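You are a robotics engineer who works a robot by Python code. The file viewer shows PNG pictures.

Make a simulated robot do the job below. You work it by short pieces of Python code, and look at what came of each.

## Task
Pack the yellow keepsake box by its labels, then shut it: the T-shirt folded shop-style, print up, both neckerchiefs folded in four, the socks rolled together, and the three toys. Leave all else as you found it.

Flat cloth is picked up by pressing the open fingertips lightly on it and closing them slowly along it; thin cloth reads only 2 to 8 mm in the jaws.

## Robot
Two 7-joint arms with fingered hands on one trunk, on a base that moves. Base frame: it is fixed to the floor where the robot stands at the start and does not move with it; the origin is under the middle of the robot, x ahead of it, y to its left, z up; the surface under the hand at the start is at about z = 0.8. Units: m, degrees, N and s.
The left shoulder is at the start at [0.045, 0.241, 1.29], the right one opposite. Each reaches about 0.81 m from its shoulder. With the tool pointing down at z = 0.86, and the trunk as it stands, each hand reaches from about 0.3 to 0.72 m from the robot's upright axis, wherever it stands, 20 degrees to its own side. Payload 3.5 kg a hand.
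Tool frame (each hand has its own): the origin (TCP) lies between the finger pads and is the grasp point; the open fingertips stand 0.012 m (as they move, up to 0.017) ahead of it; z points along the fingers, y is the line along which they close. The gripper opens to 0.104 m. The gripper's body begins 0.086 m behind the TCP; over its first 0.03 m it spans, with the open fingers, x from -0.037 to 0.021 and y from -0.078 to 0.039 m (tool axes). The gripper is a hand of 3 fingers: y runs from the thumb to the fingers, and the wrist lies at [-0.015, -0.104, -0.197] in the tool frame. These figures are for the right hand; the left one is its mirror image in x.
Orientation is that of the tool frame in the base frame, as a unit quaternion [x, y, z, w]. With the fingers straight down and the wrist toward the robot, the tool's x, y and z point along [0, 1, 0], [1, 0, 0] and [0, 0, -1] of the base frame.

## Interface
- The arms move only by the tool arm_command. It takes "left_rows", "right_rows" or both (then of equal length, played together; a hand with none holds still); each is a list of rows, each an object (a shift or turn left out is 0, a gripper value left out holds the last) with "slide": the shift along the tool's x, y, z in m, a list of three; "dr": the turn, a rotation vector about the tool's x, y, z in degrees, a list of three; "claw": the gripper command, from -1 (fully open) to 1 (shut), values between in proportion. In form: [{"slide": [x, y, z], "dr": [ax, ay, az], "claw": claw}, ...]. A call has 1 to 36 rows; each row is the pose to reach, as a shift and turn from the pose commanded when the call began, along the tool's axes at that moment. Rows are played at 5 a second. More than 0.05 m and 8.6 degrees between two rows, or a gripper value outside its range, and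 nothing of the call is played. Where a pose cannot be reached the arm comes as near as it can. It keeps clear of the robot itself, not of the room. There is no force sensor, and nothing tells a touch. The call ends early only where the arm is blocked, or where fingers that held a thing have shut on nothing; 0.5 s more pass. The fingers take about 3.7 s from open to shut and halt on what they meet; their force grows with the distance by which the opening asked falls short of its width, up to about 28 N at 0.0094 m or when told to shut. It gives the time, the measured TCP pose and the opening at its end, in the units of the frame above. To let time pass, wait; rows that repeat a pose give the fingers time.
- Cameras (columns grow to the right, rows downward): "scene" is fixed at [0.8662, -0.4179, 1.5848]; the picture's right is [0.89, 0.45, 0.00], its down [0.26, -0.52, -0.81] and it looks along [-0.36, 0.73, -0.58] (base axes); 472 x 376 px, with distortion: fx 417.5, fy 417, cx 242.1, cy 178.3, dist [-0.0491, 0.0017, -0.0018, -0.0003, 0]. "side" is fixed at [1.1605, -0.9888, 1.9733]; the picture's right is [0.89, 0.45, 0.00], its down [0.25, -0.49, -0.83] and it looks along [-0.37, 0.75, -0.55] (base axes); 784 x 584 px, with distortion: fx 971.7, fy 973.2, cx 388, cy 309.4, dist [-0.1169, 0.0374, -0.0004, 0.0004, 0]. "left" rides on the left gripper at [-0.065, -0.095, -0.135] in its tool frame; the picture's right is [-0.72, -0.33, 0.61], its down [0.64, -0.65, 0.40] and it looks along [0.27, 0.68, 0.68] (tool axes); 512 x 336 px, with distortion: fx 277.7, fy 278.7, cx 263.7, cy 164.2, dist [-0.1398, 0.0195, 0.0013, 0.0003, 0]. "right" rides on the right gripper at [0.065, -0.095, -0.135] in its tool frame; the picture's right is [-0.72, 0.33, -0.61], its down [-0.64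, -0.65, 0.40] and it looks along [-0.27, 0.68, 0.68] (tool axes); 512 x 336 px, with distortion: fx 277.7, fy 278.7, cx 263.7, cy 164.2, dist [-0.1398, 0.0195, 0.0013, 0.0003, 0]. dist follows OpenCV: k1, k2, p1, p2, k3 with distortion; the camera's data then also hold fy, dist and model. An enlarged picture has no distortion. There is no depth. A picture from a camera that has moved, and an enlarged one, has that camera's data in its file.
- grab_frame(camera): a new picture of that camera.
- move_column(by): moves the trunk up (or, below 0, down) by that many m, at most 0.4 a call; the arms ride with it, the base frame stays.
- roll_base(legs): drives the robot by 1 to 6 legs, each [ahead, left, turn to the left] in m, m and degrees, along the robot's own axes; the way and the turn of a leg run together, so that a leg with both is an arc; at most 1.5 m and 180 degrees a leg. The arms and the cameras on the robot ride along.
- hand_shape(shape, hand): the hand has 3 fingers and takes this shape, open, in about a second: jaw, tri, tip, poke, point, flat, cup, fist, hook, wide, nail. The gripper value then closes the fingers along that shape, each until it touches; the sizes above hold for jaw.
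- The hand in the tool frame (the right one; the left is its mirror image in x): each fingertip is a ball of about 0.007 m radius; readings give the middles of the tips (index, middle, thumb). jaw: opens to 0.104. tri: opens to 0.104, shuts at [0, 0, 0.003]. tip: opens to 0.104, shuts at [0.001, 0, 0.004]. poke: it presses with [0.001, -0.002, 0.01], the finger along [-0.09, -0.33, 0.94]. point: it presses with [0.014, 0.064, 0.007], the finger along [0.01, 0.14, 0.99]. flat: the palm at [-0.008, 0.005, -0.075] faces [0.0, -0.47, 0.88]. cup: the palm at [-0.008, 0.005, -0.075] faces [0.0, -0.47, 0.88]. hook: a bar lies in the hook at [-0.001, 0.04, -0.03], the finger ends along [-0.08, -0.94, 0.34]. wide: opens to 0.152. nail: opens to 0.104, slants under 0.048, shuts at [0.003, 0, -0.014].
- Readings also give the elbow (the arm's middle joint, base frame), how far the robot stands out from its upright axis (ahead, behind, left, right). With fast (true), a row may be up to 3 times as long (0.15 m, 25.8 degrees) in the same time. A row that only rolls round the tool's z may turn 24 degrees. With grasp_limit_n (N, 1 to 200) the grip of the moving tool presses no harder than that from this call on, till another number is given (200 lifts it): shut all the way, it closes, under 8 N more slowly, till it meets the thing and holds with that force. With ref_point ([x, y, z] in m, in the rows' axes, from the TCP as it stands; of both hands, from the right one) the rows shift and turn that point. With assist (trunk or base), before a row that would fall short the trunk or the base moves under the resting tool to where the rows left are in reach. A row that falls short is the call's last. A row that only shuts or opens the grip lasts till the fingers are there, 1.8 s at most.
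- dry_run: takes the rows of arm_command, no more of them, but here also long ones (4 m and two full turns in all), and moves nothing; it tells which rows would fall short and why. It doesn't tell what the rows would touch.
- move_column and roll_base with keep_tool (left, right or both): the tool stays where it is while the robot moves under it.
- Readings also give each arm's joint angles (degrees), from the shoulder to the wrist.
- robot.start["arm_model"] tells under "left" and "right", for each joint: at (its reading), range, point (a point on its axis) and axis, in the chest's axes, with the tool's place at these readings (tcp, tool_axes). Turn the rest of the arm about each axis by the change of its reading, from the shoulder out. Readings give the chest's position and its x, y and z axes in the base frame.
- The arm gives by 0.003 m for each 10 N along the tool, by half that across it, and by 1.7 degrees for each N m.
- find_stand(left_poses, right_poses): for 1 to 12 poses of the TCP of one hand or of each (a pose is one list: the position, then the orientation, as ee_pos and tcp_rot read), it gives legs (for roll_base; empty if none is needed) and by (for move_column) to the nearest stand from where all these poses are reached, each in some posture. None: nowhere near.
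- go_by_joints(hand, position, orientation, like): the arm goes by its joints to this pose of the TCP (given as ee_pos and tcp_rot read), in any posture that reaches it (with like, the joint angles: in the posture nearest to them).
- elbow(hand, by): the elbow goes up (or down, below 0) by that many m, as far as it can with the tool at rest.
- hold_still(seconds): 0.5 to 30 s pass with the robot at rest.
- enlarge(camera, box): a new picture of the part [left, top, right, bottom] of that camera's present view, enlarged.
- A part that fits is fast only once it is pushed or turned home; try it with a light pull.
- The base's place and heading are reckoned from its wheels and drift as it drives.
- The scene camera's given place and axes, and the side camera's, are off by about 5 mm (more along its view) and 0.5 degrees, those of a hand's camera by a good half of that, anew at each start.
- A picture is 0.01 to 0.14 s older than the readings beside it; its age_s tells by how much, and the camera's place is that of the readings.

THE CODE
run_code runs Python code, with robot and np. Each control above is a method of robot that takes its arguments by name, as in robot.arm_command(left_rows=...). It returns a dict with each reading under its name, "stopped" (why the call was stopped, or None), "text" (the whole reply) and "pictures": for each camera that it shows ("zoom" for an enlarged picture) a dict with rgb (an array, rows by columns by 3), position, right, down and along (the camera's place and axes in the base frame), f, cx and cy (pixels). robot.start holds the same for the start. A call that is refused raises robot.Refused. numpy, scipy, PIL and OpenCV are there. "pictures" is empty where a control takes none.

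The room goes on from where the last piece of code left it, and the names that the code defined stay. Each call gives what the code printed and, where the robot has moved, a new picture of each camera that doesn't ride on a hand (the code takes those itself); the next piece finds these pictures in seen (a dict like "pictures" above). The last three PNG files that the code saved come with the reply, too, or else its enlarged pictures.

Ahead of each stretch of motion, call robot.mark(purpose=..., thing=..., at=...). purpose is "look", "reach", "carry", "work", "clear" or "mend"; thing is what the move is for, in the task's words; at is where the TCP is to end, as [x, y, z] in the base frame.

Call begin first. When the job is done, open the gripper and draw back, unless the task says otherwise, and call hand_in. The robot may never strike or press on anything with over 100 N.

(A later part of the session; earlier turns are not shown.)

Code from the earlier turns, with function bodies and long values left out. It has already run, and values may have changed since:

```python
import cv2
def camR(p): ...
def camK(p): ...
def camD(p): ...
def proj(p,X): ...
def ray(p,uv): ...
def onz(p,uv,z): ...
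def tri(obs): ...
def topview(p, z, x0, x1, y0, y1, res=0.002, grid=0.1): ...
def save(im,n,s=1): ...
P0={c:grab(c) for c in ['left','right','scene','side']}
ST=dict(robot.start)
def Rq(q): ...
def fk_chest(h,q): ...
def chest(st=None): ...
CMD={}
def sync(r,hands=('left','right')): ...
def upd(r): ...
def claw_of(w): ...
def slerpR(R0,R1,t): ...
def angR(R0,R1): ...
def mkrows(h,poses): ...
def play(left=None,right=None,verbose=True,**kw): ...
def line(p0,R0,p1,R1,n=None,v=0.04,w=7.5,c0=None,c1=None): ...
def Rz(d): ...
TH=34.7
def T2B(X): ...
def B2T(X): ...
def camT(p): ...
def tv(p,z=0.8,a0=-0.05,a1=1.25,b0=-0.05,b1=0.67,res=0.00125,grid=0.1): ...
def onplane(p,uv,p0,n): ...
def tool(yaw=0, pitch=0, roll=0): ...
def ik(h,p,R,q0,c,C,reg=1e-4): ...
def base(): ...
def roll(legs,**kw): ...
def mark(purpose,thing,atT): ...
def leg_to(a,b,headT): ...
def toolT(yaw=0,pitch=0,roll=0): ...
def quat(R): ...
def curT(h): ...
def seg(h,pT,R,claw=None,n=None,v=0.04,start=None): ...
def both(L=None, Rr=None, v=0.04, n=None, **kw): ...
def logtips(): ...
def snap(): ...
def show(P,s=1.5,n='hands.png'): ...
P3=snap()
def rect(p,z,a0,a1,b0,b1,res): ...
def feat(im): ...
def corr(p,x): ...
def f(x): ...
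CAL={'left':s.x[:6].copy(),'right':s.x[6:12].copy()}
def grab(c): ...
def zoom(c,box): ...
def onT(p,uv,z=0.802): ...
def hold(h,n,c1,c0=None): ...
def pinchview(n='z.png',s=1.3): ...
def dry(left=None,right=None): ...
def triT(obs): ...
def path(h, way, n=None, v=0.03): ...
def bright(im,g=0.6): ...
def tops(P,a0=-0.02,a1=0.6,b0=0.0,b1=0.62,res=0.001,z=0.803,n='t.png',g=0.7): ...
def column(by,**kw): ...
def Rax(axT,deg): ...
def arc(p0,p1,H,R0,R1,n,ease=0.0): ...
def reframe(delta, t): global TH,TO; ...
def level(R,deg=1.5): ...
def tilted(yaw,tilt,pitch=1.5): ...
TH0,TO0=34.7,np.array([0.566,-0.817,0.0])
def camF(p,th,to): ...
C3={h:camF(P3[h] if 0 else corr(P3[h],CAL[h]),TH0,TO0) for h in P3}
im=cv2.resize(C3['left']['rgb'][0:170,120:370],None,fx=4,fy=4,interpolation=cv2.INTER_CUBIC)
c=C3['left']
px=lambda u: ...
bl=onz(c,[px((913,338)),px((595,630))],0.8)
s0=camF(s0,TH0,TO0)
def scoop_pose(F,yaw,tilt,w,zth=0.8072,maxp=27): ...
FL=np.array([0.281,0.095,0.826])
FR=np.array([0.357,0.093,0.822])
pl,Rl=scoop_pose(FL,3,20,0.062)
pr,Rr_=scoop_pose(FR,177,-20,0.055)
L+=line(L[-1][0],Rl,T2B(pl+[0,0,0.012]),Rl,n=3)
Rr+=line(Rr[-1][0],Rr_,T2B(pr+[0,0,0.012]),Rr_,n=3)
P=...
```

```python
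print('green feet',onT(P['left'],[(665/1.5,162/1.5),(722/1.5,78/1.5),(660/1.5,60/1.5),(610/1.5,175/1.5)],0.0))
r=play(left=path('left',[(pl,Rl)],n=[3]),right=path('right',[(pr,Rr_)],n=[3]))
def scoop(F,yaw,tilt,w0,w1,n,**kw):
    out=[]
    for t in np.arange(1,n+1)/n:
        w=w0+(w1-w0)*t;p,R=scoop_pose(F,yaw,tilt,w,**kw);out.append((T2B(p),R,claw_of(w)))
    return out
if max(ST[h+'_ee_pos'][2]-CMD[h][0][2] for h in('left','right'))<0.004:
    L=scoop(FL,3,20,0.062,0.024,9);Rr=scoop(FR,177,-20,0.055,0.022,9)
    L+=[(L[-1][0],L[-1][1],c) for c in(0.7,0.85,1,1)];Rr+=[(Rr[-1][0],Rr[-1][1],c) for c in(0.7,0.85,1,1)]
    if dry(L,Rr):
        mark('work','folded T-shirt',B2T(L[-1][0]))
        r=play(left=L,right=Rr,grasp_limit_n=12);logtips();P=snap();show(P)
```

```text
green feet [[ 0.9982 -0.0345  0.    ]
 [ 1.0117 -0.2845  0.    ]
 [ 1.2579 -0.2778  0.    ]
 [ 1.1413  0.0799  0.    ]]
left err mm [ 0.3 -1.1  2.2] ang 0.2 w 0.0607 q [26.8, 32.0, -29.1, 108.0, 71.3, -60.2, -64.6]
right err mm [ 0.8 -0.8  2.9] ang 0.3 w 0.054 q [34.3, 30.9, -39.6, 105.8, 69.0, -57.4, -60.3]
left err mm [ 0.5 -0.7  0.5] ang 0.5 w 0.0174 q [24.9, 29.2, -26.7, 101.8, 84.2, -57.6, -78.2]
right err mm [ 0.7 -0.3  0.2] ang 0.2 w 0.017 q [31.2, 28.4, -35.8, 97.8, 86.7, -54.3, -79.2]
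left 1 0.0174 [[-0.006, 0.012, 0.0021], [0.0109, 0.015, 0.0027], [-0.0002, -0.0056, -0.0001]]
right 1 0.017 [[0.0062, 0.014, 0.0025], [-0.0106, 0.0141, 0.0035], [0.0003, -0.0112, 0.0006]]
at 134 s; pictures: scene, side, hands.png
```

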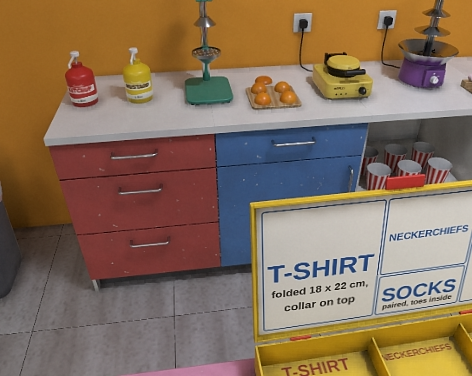

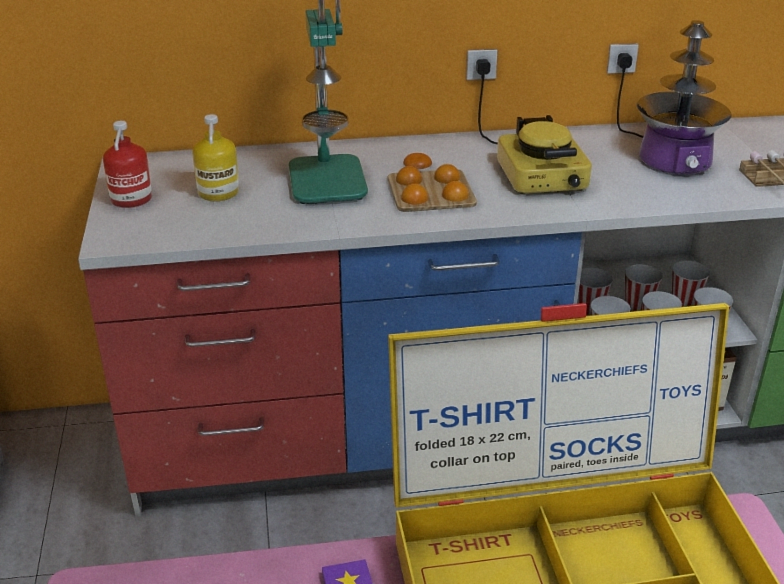

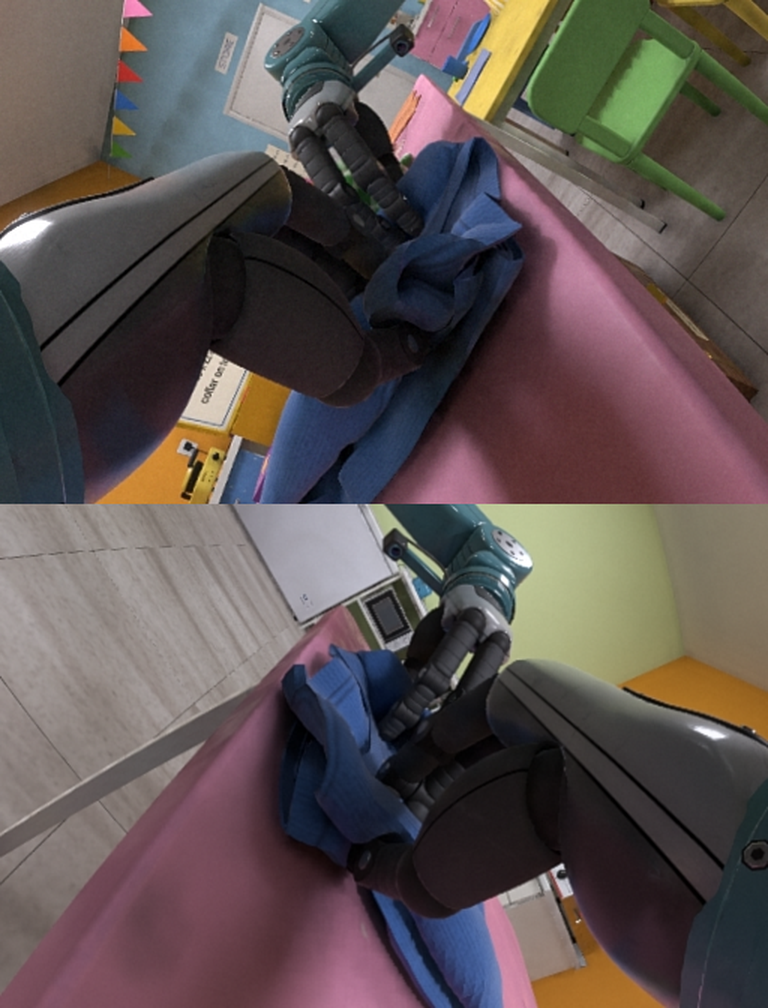

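```python
GpL,GRL=curT('left').copy(),CMD['left'][1];GpR,GRR=curT('right').copy(),CMD['right'][1]
mark('carry','folded T-shirt',GpL+[0,0,0.04])
r=both((GpL+[-0.002,0.004,0.04],GRL,None),(GpR+[0.002,0.004,0.04],GRR,None),n=4);logtips()
a=zoom('left',[170,90,400,336]);b=zoom('right',[130,90,360,336]);save(bright(np.hstack([a['rgb'],b['rgb']])),'z.png',1.4)
```

```text
left err mm [-0.1 -1.2 -0.6] ang 0.5 w 0.0122 q [28.0, 30.9, -25.9, 106.2, 83.8, -59.9, -71.3]
right err mm [ 0.2 -0.7  0. ] ang 0.2 w 0.0166 q [34.4, 29.8, -35.0, 102.4, 85.8, -56.5, -72.0]
left 1 0.0122 [[-0.0064, 0.0115, 0.0029], [0.0102, 0.0144, 0.0033], [-0.0006, -0.0061, 0.0016]]
right 1 0.0166 [[0.0064, 0.0126, 0.0025], [-0.0106, 0.0141, 0.0035], [0.0003, -0.0112, 0.0006]]
at 137 s; pictures: scene, side, z.png
```

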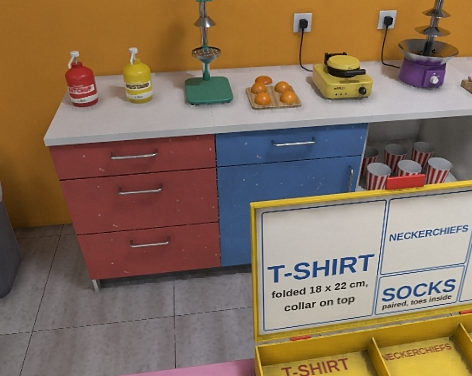

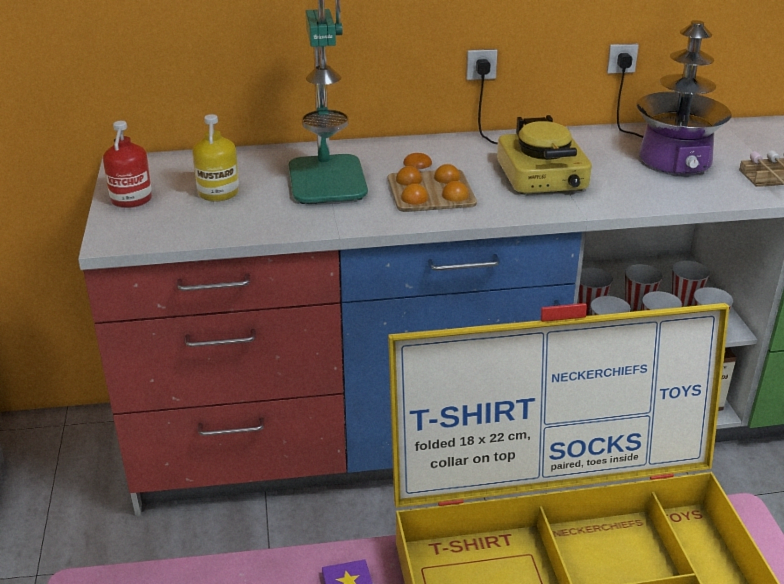

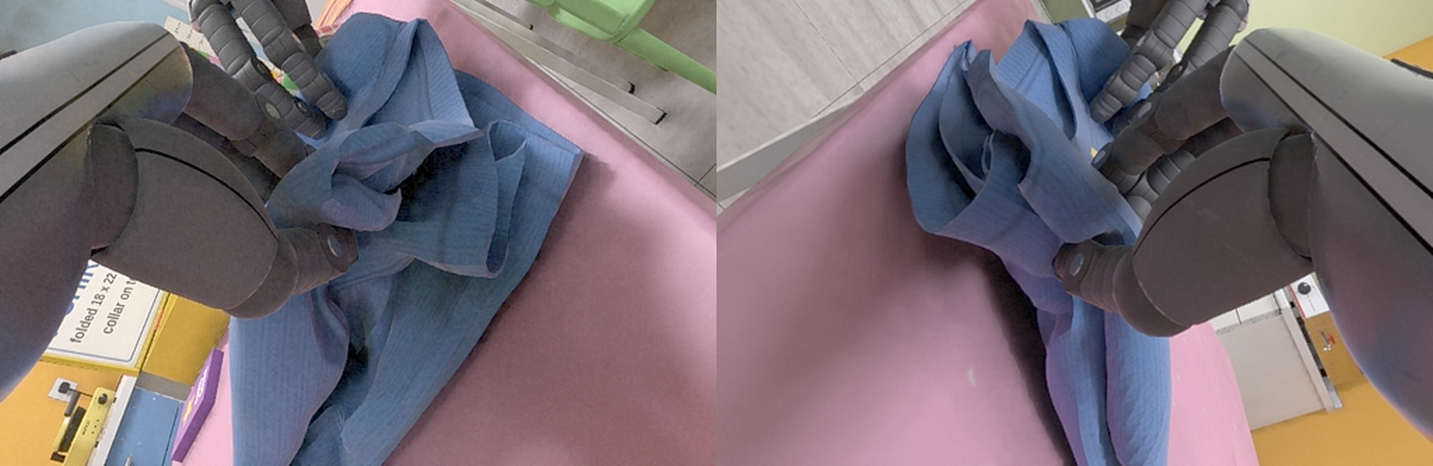

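```python
mark('mend','folded T-shirt',GpL)
L=path('left',[(GpL+[0,0,0.006],GRL)],n=[3]);Rr=path('right',[(GpR+[0.004,0,0.004],GRR)],n=[3])
# open with the fingers staying and the thumb passing above the lower fold
Fo=np.array([0.281,0.095,0.835])
for t in np.arange(1,9)/8:
    w=0.018+(0.075-0.018)*t;R=tilted(3,20,27-19*min(1,2*t));p=Fo+[0,0,0.008*t]-(Rz(-TH)@R)@np.array([0,(w+0.014)/2,0.004]);L.append((T2B(p),R,claw_of(w)))
if dry(L,Rr):
    r=play(left=L,right=Rr);logtips()
    a=zoom('left',[170,90,400,336]);b=zoom('right',[200,0,400,230]);save(bright(np.hstack([a['rgb'],b['rgb']])),'z.png',1.4)
    P=snap();tops(P,0.15,0.45,0.0,0.3,0.0006,z=0.805)
```

```text
Traceback (most recent call last):
  File "code53", line 8, in <module>
    if dry(L,Rr):
       ~~~^^^^^^
  File "code21", line 5, in dry
    r=robot.dry_run(**{h+'_rows':mkrows(h,idx(t)) for h,t in tr.items()})
Refused: give rows for one hand, or as many for the one as for the other
at 137 s; pictures: none, as the robot has not moved
```

```python
def dry(left=None,right=None):
    tr={h:list(t) for h,t in(('left',left),('right',right)) if t}
    n=max(len(t) for t in tr.values())
    for h in tr: tr[h]+=[tr[h][-1]]*(n-len(tr[h]))
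    idx=lambda t:[t[int(i)] for i in np.unique(np.linspace(0,len(t)-1,min(len(t),36)).round())]
    r=robot.dry_run(**{h+'_rows':mkrows(h,idx(t)) for h,t in tr.items()})
    txt=[l for l in r['text'].split('\n') if 'fingertips' not in l];ok=txt[0].startswith('every row')
    if not ok: print('\n'.join(txt))
    return ok
if dry(L,Rr):
    r=play(left=L,right=Rr);logtips()
    a=zoom('left',[170,90,400,336]);b=zoom('right',[200,0,400,230]);save(bright(np.hstack([a['rgb'],b['rgb']])),'z.png',1.4)
    P=snap();save(bright(tv(P['left'],0.804,0.15,0.35,0.0,0.25,0.0005,0.025)),'t.png')
```

```text
left err mm [ 0.4 -0.9  0.2] ang 0.2 w 0.0733 q [30.8, 32.8, -31.6, 114.1, 61.4, -67.0, -51.5]
right err mm [ 0.7 -0.4  0.4] ang 0.2 w 0.0166 q [31.2, 29.0, -35.3, 98.4, 87.1, -54.7, -78.9]
left -0.44 0.0733 [[-0.0051, 0.0443, 0.0033], [0.0115, 0.0434, 0.0037], [-0.0002, -0.044, 0.0035]]
right 1 0.0166 [[0.0064, 0.0126, 0.0025], [-0.0106, 0.0141, 0.0035], [-0.0003, -0.0093, 0.0007]]
at 142 s; pictures: scene, side, z.png, t.png
```

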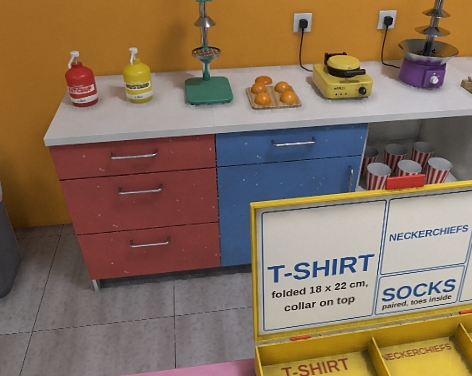

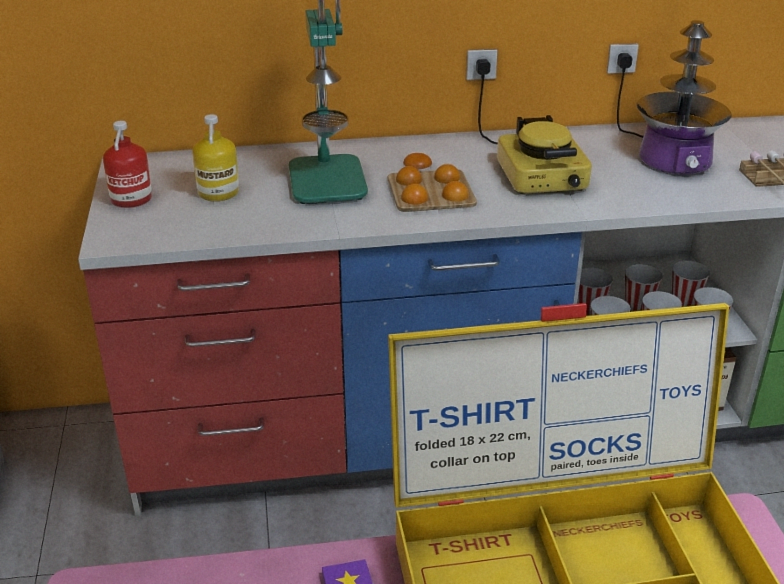

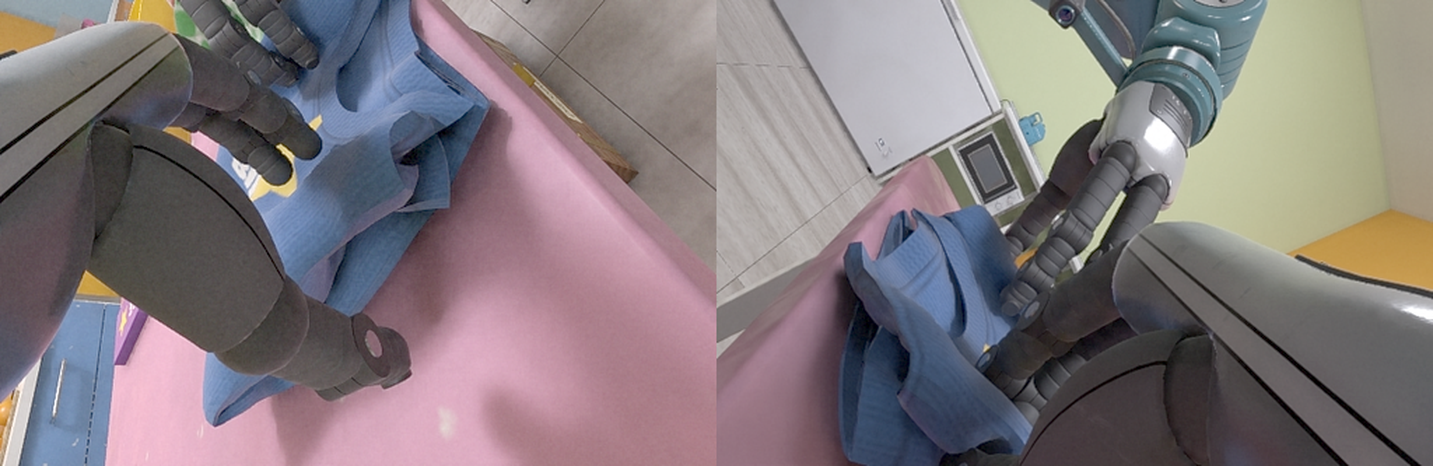

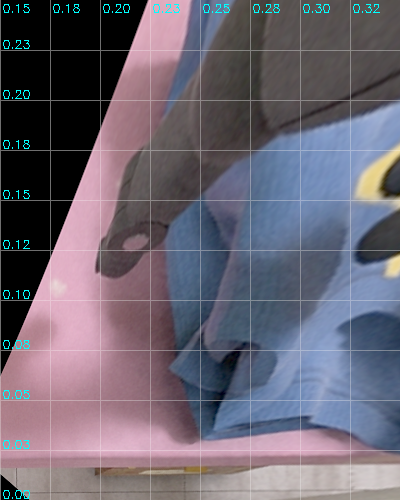

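```python
FL=np.array([0.288,0.102,0.828])
p0,R0=scoop_pose(FL,3,20,0.07,zth=0.8055,maxp=25)
L=path('left',[(p0+[0,0,0.004],R0,claw_of(0.07)),(p0,R0)],n=[3,2])
r=play(left=L)
L=scoop(FL,3,20,0.07,0.046,5,zth=0.8055,maxp=25)
r=play(left=L);logtips();z1=zoom('left',[200,130,380,336])
L=[]
for t in np.arange(1,7)/6:
    w=0.046+(0.02-0.046)*t;p,R=scoop_pose(FL-[0,0,0.006*t],3,20,w,zth=0.79,maxp=25);L.append((T2B(p),R,claw_of(w)))
L+=[(L[-1][0],L[-1][1],c) for c in(0.75,0.9,1,1)]
r=play(left=L,grasp_limit_n=12);logtips();z2=zoom('left',[200,130,380,336])
save(bright(np.hstack([z1['rgb'],z2['rgb']])),'z.png',1.4)
```

```text
left err mm [ 0.7 -1.2  3.4] ang 0.5 w 0.0688 q [27.9, 31.5, -29.6, 106.1, 72.8, -59.4, -66.2]
left err mm [-0.1 -1.3  3.5] ang 0.2 w 0.0466 q [26.7, 29.6, -27.6, 101.2, 82.8, -57.8, -76.7]
left 0.12 0.0466 [[-0.0065, 0.031, 0.0034], [0.0115, 0.0298, 0.0038], [0.0015, -0.0302, 0.0013]]
right 1 0.0166 [[0.0064, 0.0126, 0.0025], [-0.0111, 0.0136, 0.0034], [-0.0003, -0.0093, 0.0007]]
left err mm [-0.2 -0.7  1. ] ang 0.1 w 0.0178 q [26.9, 28.2, -28.8, 100.8, 81.4, -57.1, -76.2]
left 1 0.0178 [[-0.0062, 0.0141, 0.0037], [0.0109, 0.0164, 0.0031], [0.0, -0.0132, 0.0017]]
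right 1 0.0166 [[0.0064, 0.0126, 0.0025], [-0.0111, 0.0136, 0.0034], [-0.0003, -0.0093, 0.0007]]
at 151 s; pictures: scene, side, z.png
```

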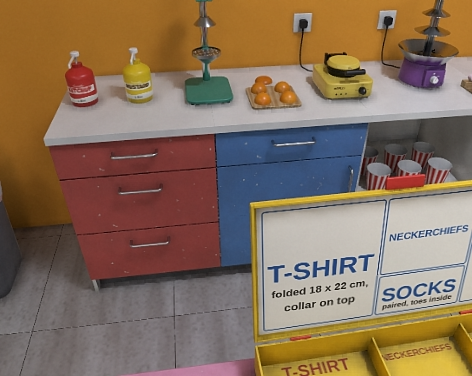

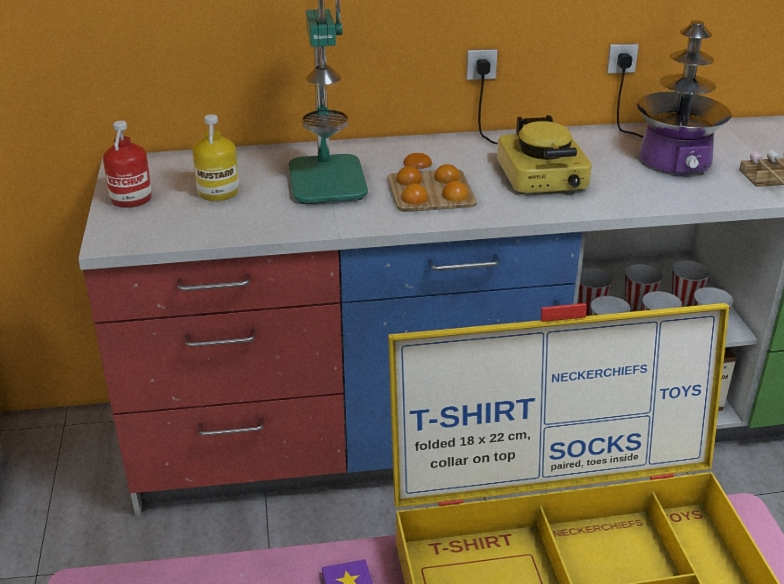

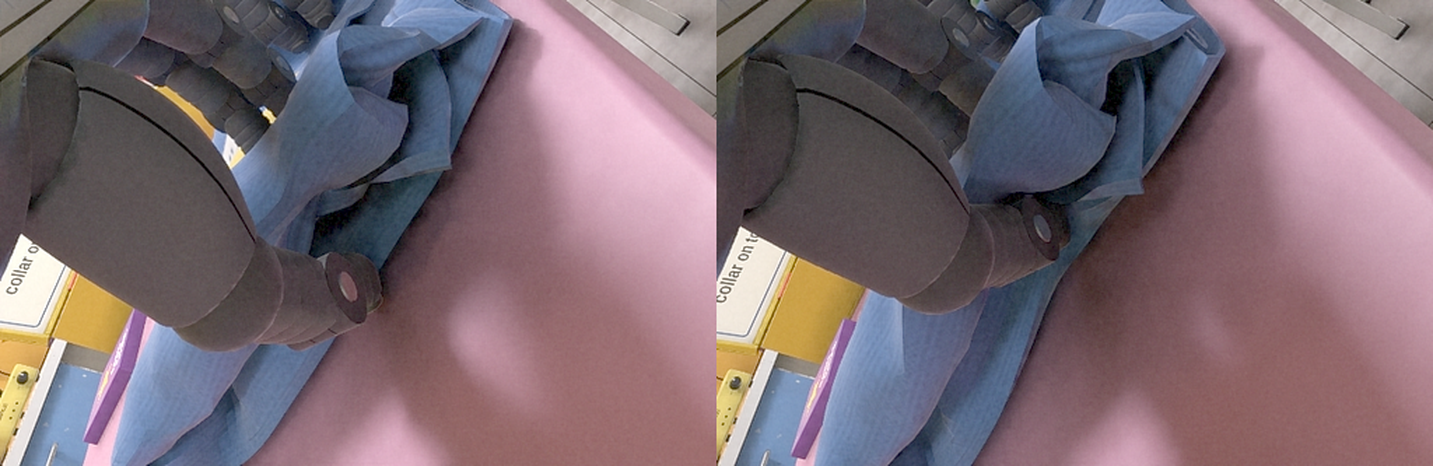

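```python
GpL,GRL=curT('left').copy(),CMD['left'][1];GpR,GRR=curT('right').copy(),CMD['right'][1];print(GpL,GpR)
mark('carry','folded T-shirt',GpL+[0,0.015,0.05])
r=both((GpL+[-0.003,0.015,0.05],GRL,None),(GpR+[0.002,0.015,0.046],GRR,None),n=4);logtips()
a=zoom('left',[170,90,400,336]);b=zoom('right',[130,90,360,336]);save(bright(np.hstack([a['rgb'],b['rgb']])),'z.png',1.4)
```

```text
[0.2709 0.1023 0.8187] [0.3789 0.0936 0.8217]
left err mm [ 0.4 -1.1  0.4] ang 0.1 w 0.0133 q [32.5, 29.3, -27.9, 103.8, 81.5, -61.0, -68.8]
right err mm [ 0.8 -1.   0.1] ang 0.2 w 0.0163 q [36.5, 29.6, -34.5, 100.9, 86.8, -57.9, -71.9]
left 1 0.0133 [[-0.0059, 0.0123, 0.0036], [0.0115, 0.0132, 0.004], [-0.0004, -0.0111, 0.0027]]
right 1 0.0163 [[0.0064, 0.0126, 0.0025], [-0.0111, 0.0136, 0.0034], [-0.0003, -0.0093, 0.0007]]
at 153 s; pictures: scene, side, z.png
```

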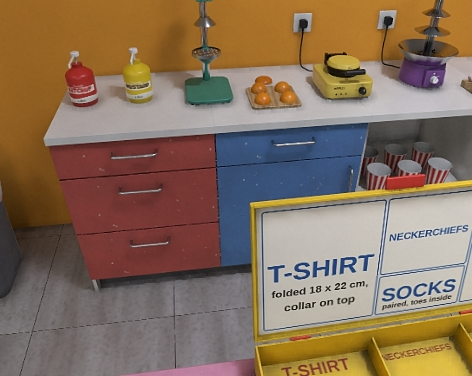

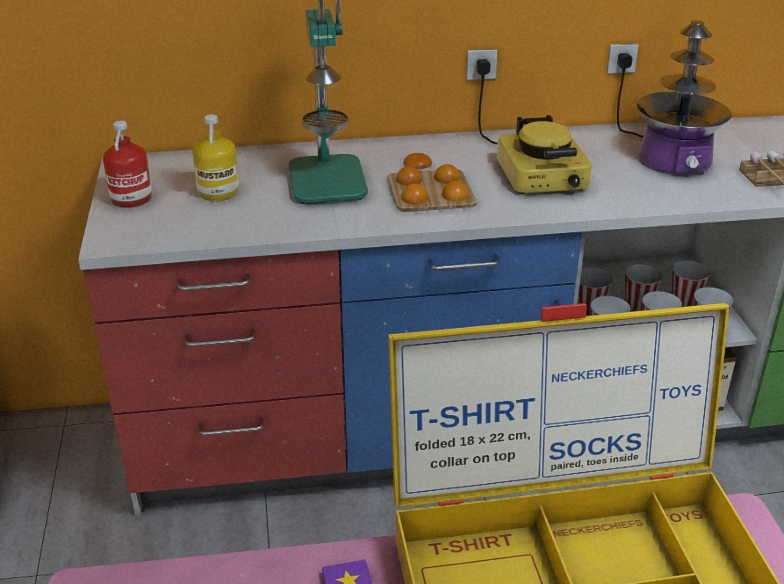

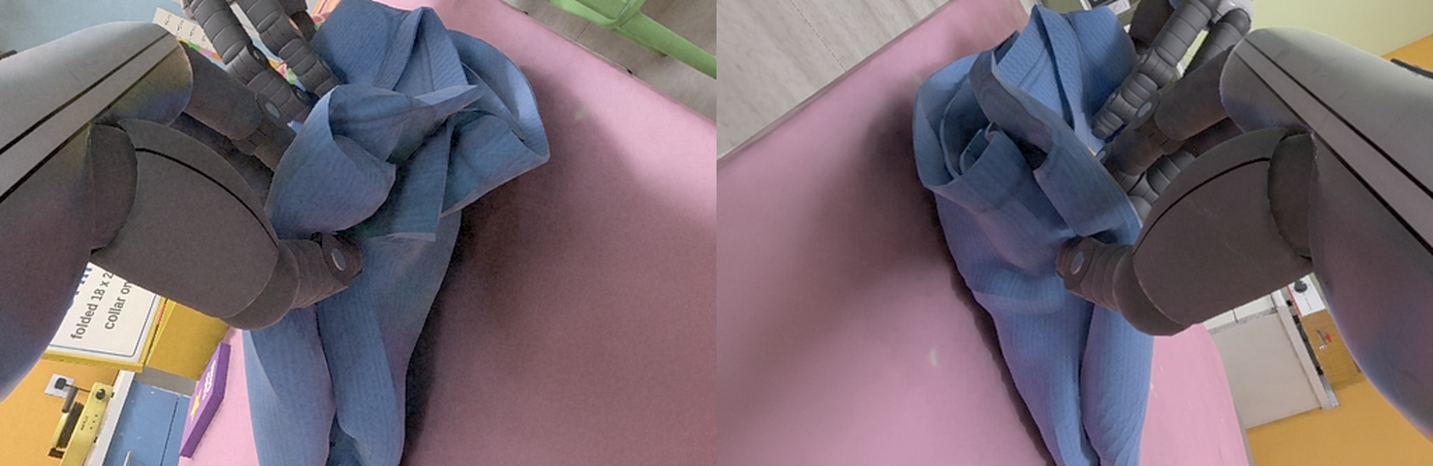

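```python
RLc=tilted(8,12,16);RRc=tilted(172,-12,16)
L=path('left',[([0.266,0.17,0.95],slerpR(GRL,RLc,0.5)),([0.265,0.20,1.085],RLc)],n=[4,5]);Rr=path('right',[([0.383,0.162,0.95],slerpR(GRR,RRc,0.5)),([0.384,0.20,1.092],RRc)],n=[4,5])
if dry(L,Rr):
    mark('carry','folded T-shirt',[0.62,0.37,1.085])
    r=play(left=L,right=Rr);logtips()
    P=snap();show(P,1.2,'h0.png')
    if not r['stopped'] and min(ST['left_gripper_width'],ST['right_gripper_width'])>0.009:
        r=roll([leg_to(0.682,-0.222,91)]);print(curT('left'),curT('right'))
        P=snap();show(P)
```

```text
left err mm [ 0.2 -1.1  0.5] ang 0.3 w 0.0133 q [73.9, 22.0, -30.6, 87.8, 80.6, -84.4, -38.3]
right err mm [ 0.8 -1.   0.2] ang 0.3 w 0.0159 q [78.5, 19.9, -36.4, 82.6, 84.4, -81.3, -40.6]
left 1 0.0133 [[-0.0059, 0.011, 0.003], [0.0115, 0.0132, 0.004], [-0.0004, -0.0111, 0.0027]]
right 1 0.0159 [[0.006, 0.0114, 0.0033], [-0.0111, 0.0136, 0.0034], [-0.0001, -0.0087, 0.001]]
stopped None base T [ 0.6672 -0.2258] head T 90.6
[0.5851 0.3462 1.0852] [0.7045 0.3516 1.0921]
at 161 s; pictures: scene, side, h0.png, hands.png
```

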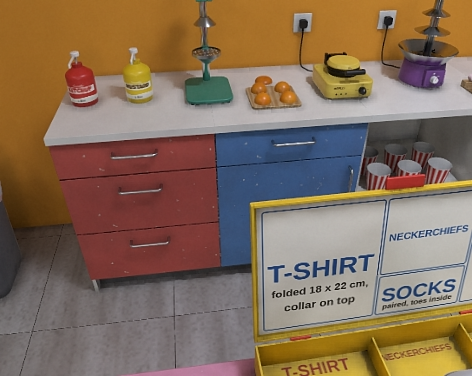

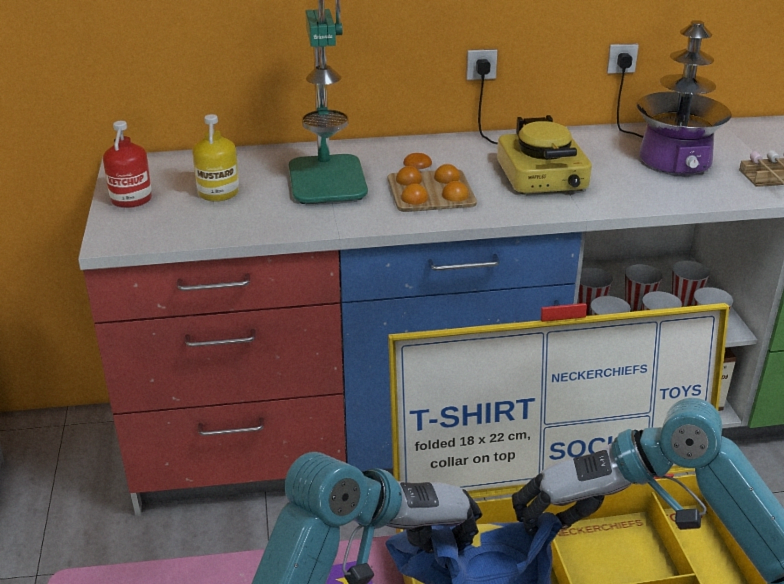

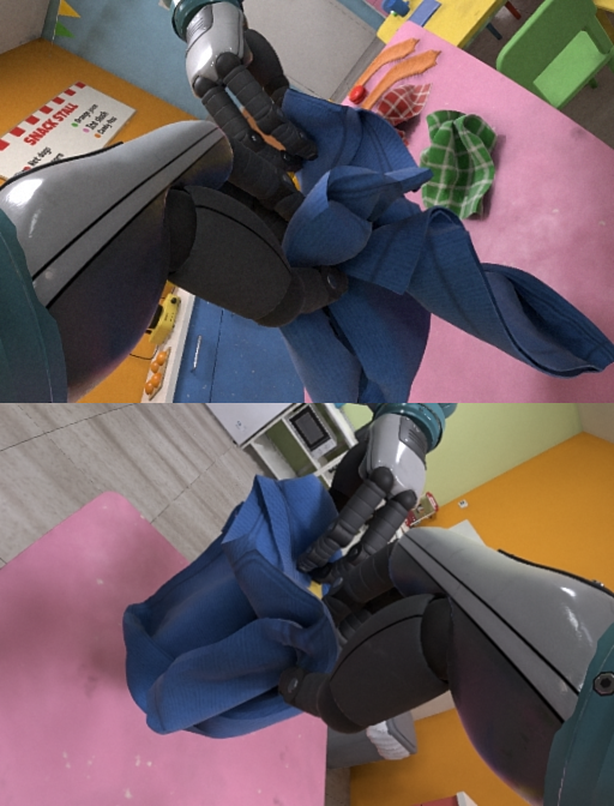

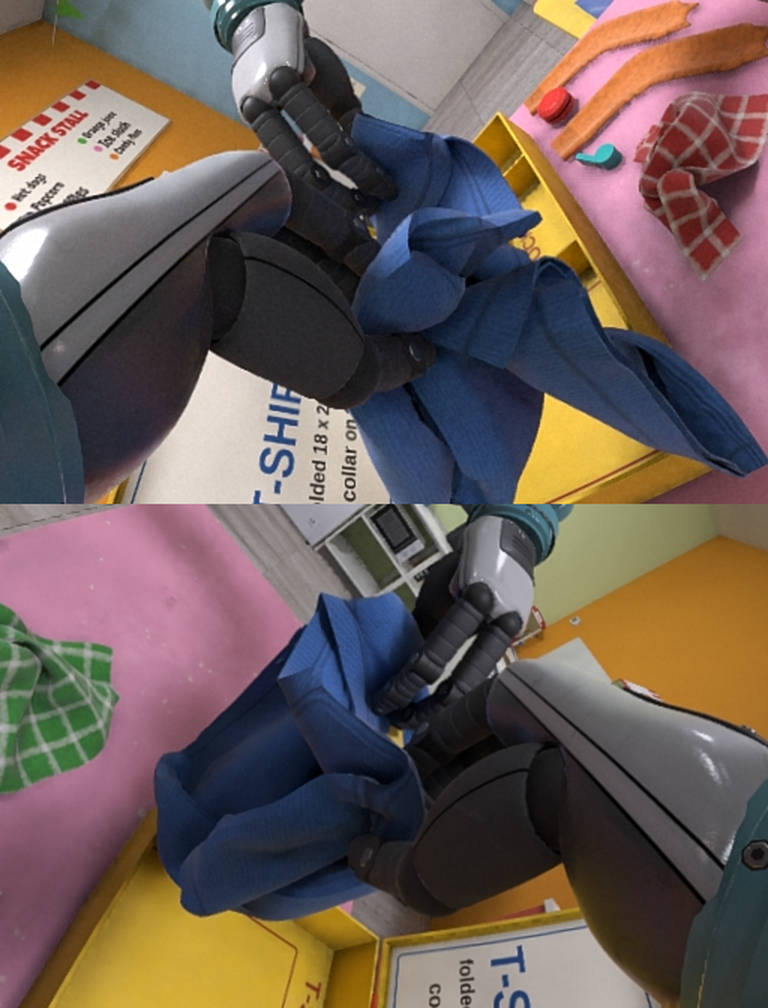

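```python
save(np.hstack([tv(P[c],0.804,0.5,1.15,0.25,0.7,0.001,0.05) for c in('left','right')]),'t.png')
print('rim FR',onT(P['left'],[(500/1.5,113/1.5)],0.873),'rim BL',onT(P['right'],[(377/1.5,(940-504)/1.5)],0.873))
z=zoom('side',[340,440,620,584]);save(bright(z['rgb'],0.8),'z.png',1.2)
```

```text
rim FR [[1.0879 0.3354 0.873 ]] rim BL [[0.5675 0.6125 0.873 ]]
at 161 s; pictures: t.png, z.png
```

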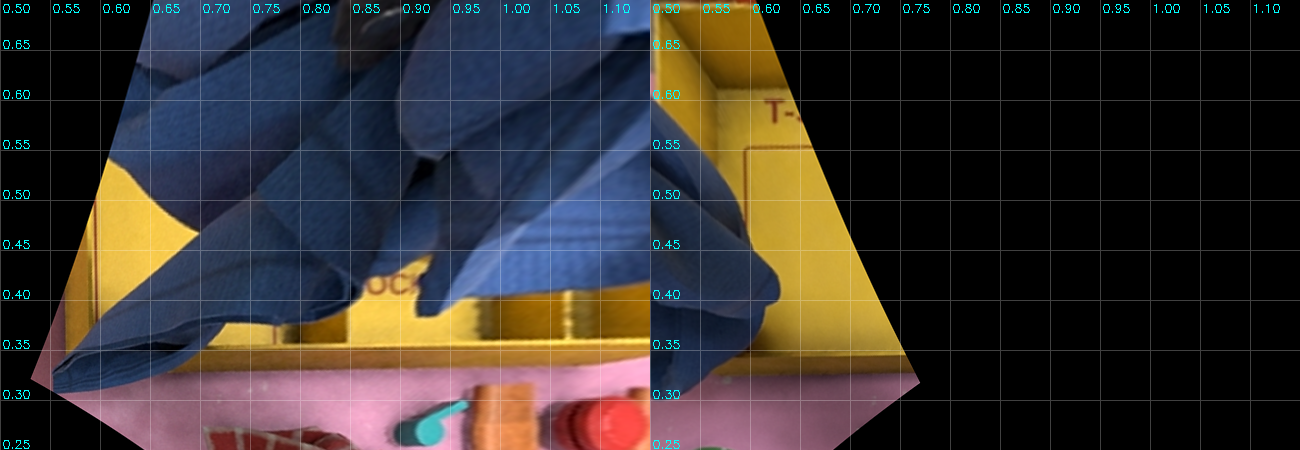

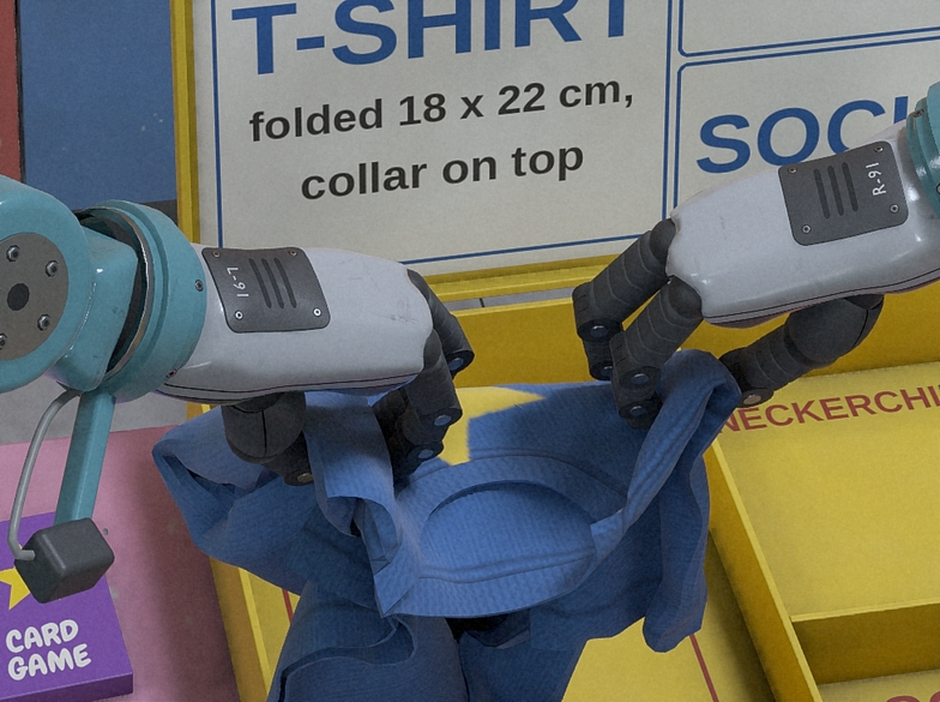

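```python
Zs=z
def sideB(z):
    # fixed camera put into the present (drifted) base frame via the canonical table frame
    q=camF(z,TH0,TO0);q['position']=q['position']+SOFF
    r=dict(q);r['position']=T2B(q['position'])
    for k in('right','down','along'): r[k]=Rz(TH)@q[k]
    return r
SOFF=np.array([0.005,0.018,0.0])
S=sideB(Zs)
for h in('left','right'):
    tips=np.array(ST[h+'_fingertips'])@Rq(ST[h+'_tcp_rot']).T+ST[h+'_ee_pos'];print(h,(proj(S,tips)*1.2).round(0).tolist())
l=lambda u:(P['left'],np.array(u)/1.5);rr=lambda u:(P['right'],(np.array(u)-[0,504])/1.5);ss=lambda u:(S,np.array(u)/1.2)
print('tipL',triT([l((540,215)),ss((388,612))]))
print('scoop',triT([l((762,465)),rr((160,770))]),triT([l((762,465)),rr((215,715))]))
print('corner R',triT([rr((195,912)),ss((665,650))]))
print('corner L',triT([l((515,500)),ss((160,445))]),triT([l((400,500)),ss((160,445))]))
```

```text
left [[393.0, 460.0], [382.0, 419.0], [332.0, 470.0]]
right [[643.0, 411.0], [631.0, 370.0], [693.0, 400.0]]
tipL (array([0.5808, 0.2723, 1.0855]), array([0.0005, 0.0005]))
scoop (array([0.547 , 0.3054, 0.8333]), array([0.0008, 0.0008])) (array([0.5294, 0.2937, 0.9168]), array([0.0042, 0.0042]))
corner R (array([0.7105, 0.3467, 0.9595]), array([0.0029, 0.0029]))
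corner L (array([0.4995, 0.2909, 1.1344]), array([0.0189, 0.0189])) (array([0.5152, 0.3503, 1.0921]), array([0.0041, 0.0041]))
at 161 s; pictures: none, as the robot has not moved
```

```python
Za=zoom('left',[300,150,512,336]);Zb=zoom('right',[70,90,290,300])
save(bright(np.vstack([Za['rgb'],Zb['rgb']]),0.5),'z.png',1.9)
```

```text
at 161 s; pictures: z.png
```

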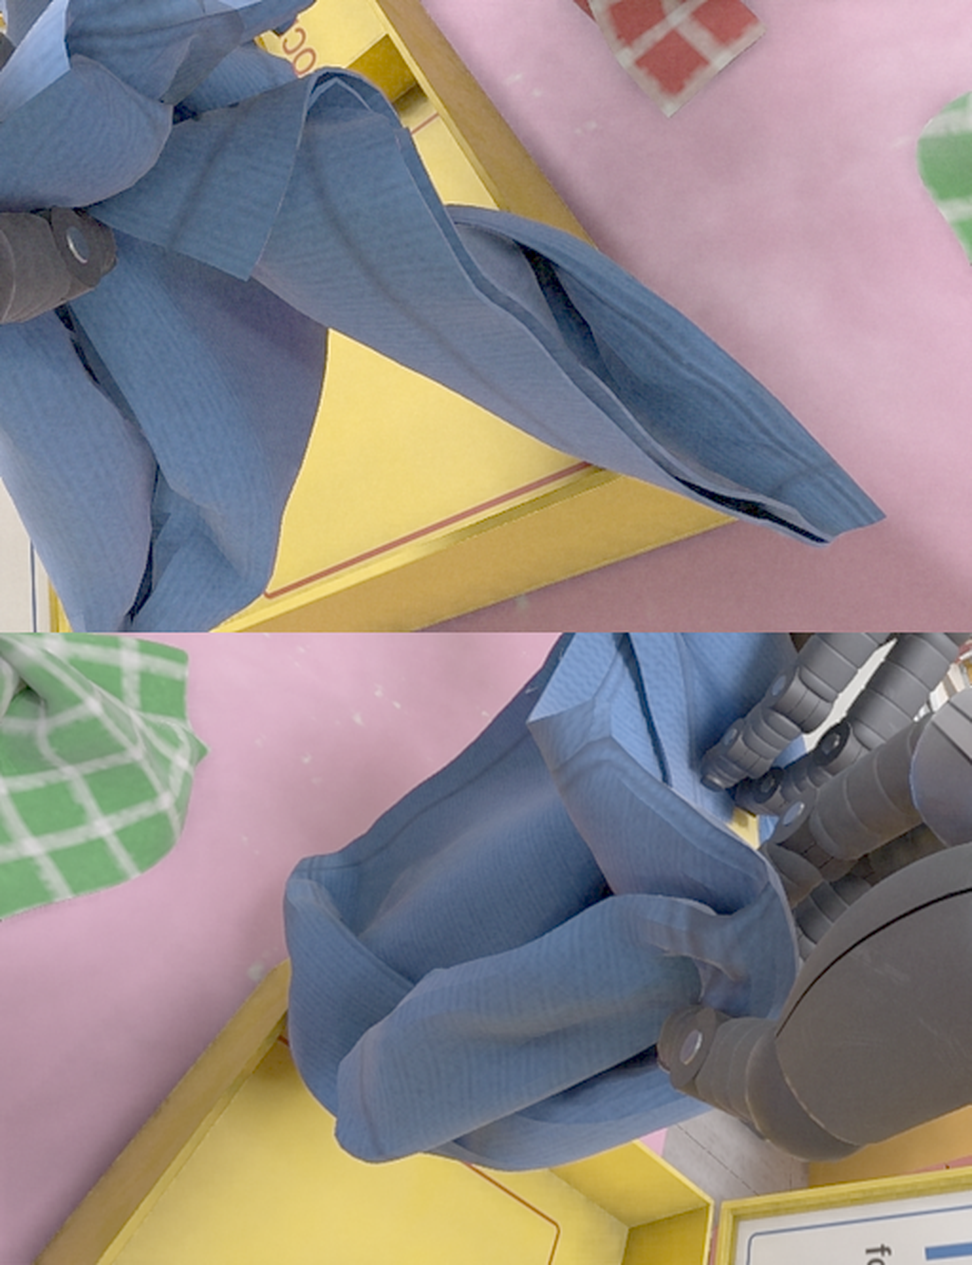

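```python
mark('mend','T-shirt',[0.26,0.41,0.84])
r=roll([leg_to(0.325,-0.235,90)]);print(curT('left'),curT('right'))
RLd=tilted(10,0,14);RRd=tilted(170,0,14)
L=path('left',[([0.255,0.16,1.085],RLc),([0.255,0.19,1.04],RLc),([0.255,0.28,0.965],slerpR(RLc,RLd,0.5)),([0.255,0.37,0.90],RLd),([0.255,0.405,0.85],RLd)],n=[6,3,4,4,3])
Rr=path('right',[([0.374,0.16,1.09],RRc),([0.374,0.19,1.045],RRc),([0.374,0.28,0.97],slerpR(RRc,RRd,0.5)),([0.374,0.372,0.905],RRd),([0.374,0.41,0.85],RRd)],n=[6,3,4,4,3])
if dry(L,Rr):
    r=play(left=L,right=Rr);logtips();P=snap();show(P)
```

```text
stopped None base T [ 0.3222 -0.2404] head T 90.2
[0.2515 0.3349 1.0853] [0.371  0.3392 1.0922]
left err mm [ 0.4 -0.1 -0.1] ang 0.2 w 0.0048 q [72.6, 5.6, -34.3, 28.4, 82.5, -72.6, -79.3]
right err mm [-0.2 -0.2  0.1] ang 0.3 w 0.0037 q [76.0, 2.0, -38.0, 20.9, 86.2, -69.6, -81.7]
left 1 0.0048 [[-0.0058, 0.0102, 0.0036], [0.0112, 0.0112, 0.0044], [-0.0002, -0.0096, 0.0031]]
right 1 0.0037 [[0.006, 0.01, 0.004], [-0.0101, 0.0095, 0.0038], [-0.0002, -0.0078, 0.0035]]
at 169 s; pictures: scene, side, hands.png
```

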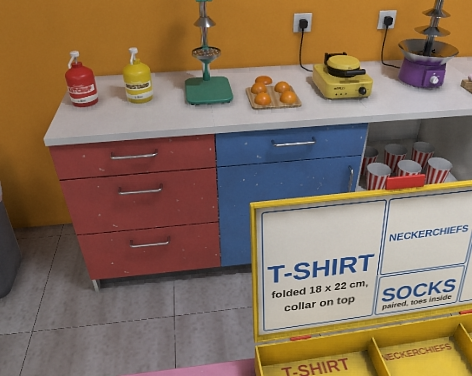

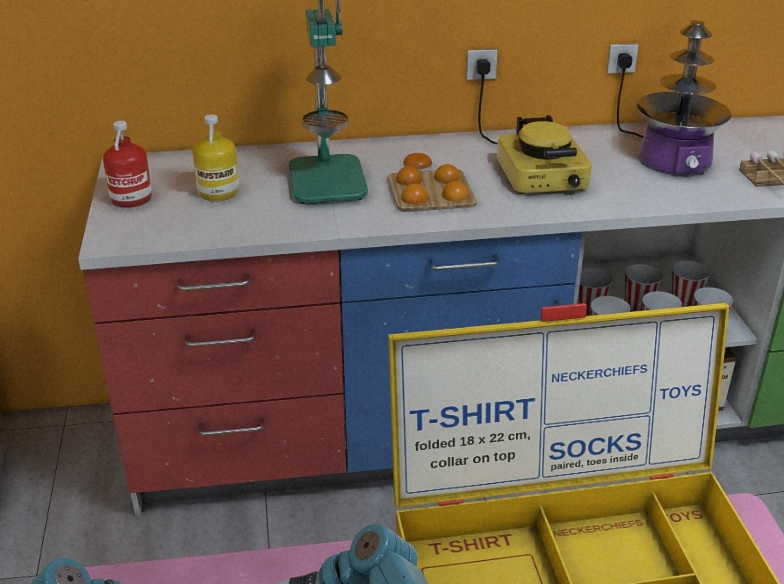

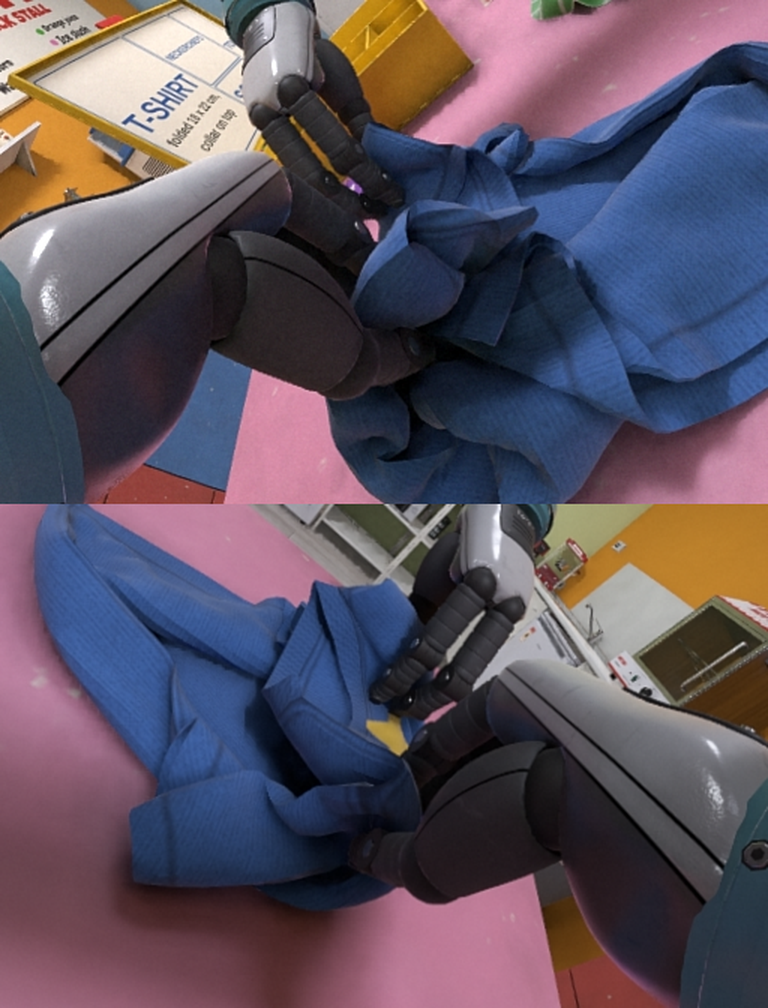

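```python
RLe=tilted(14,10,10);RRe=tilted(166,-10,10)
L=path('left',[([0.255,0.425,0.84],RLe),([0.24,0.43,0.84],RLe,claw_of(0.042)),([0.232,0.45,0.90],tilted(20,22,8))],n=[2,6,3])
Rr=path('right',[([0.374,0.425,0.84],RRe),([0.389,0.43,0.84],RRe,claw_of(0.042)),([0.397,0.45,0.90],tilted(160,-22,8))],n=[2,6,3])
L+=line(L[-1][0],L[-1][1],T2B([0.12,0.27,1.06]),tilted(50,5,-10),n=8);Rr+=line(Rr[-1][0],Rr[-1][1],T2B([0.50,0.27,1.06]),tilted(130,-5,-10),n=8)
if dry(L,Rr):
    mark('clear','T-shirt',[0.12,0.27,1.06])
    r=play(left=L,right=Rr);P=snap();show(P);tops(P,0.05,0.6,-0.03,0.58,0.0009,z=0.812)
```

```text
left err mm [ 0.3 -0.1 -0.4] ang 0.2 w 0.0429 q [77.8, 39.3, -39.6, 107.2, 70.1, -103.9, 10.9]
right err mm [0.1 0.3 0.1] ang 0.1 w 0.0418 q [80.7, 36.1, -44.1, 107.2, 69.4, -103.1, 15.5]
at 174 s; pictures: scene, side, hands.png, t.png
```

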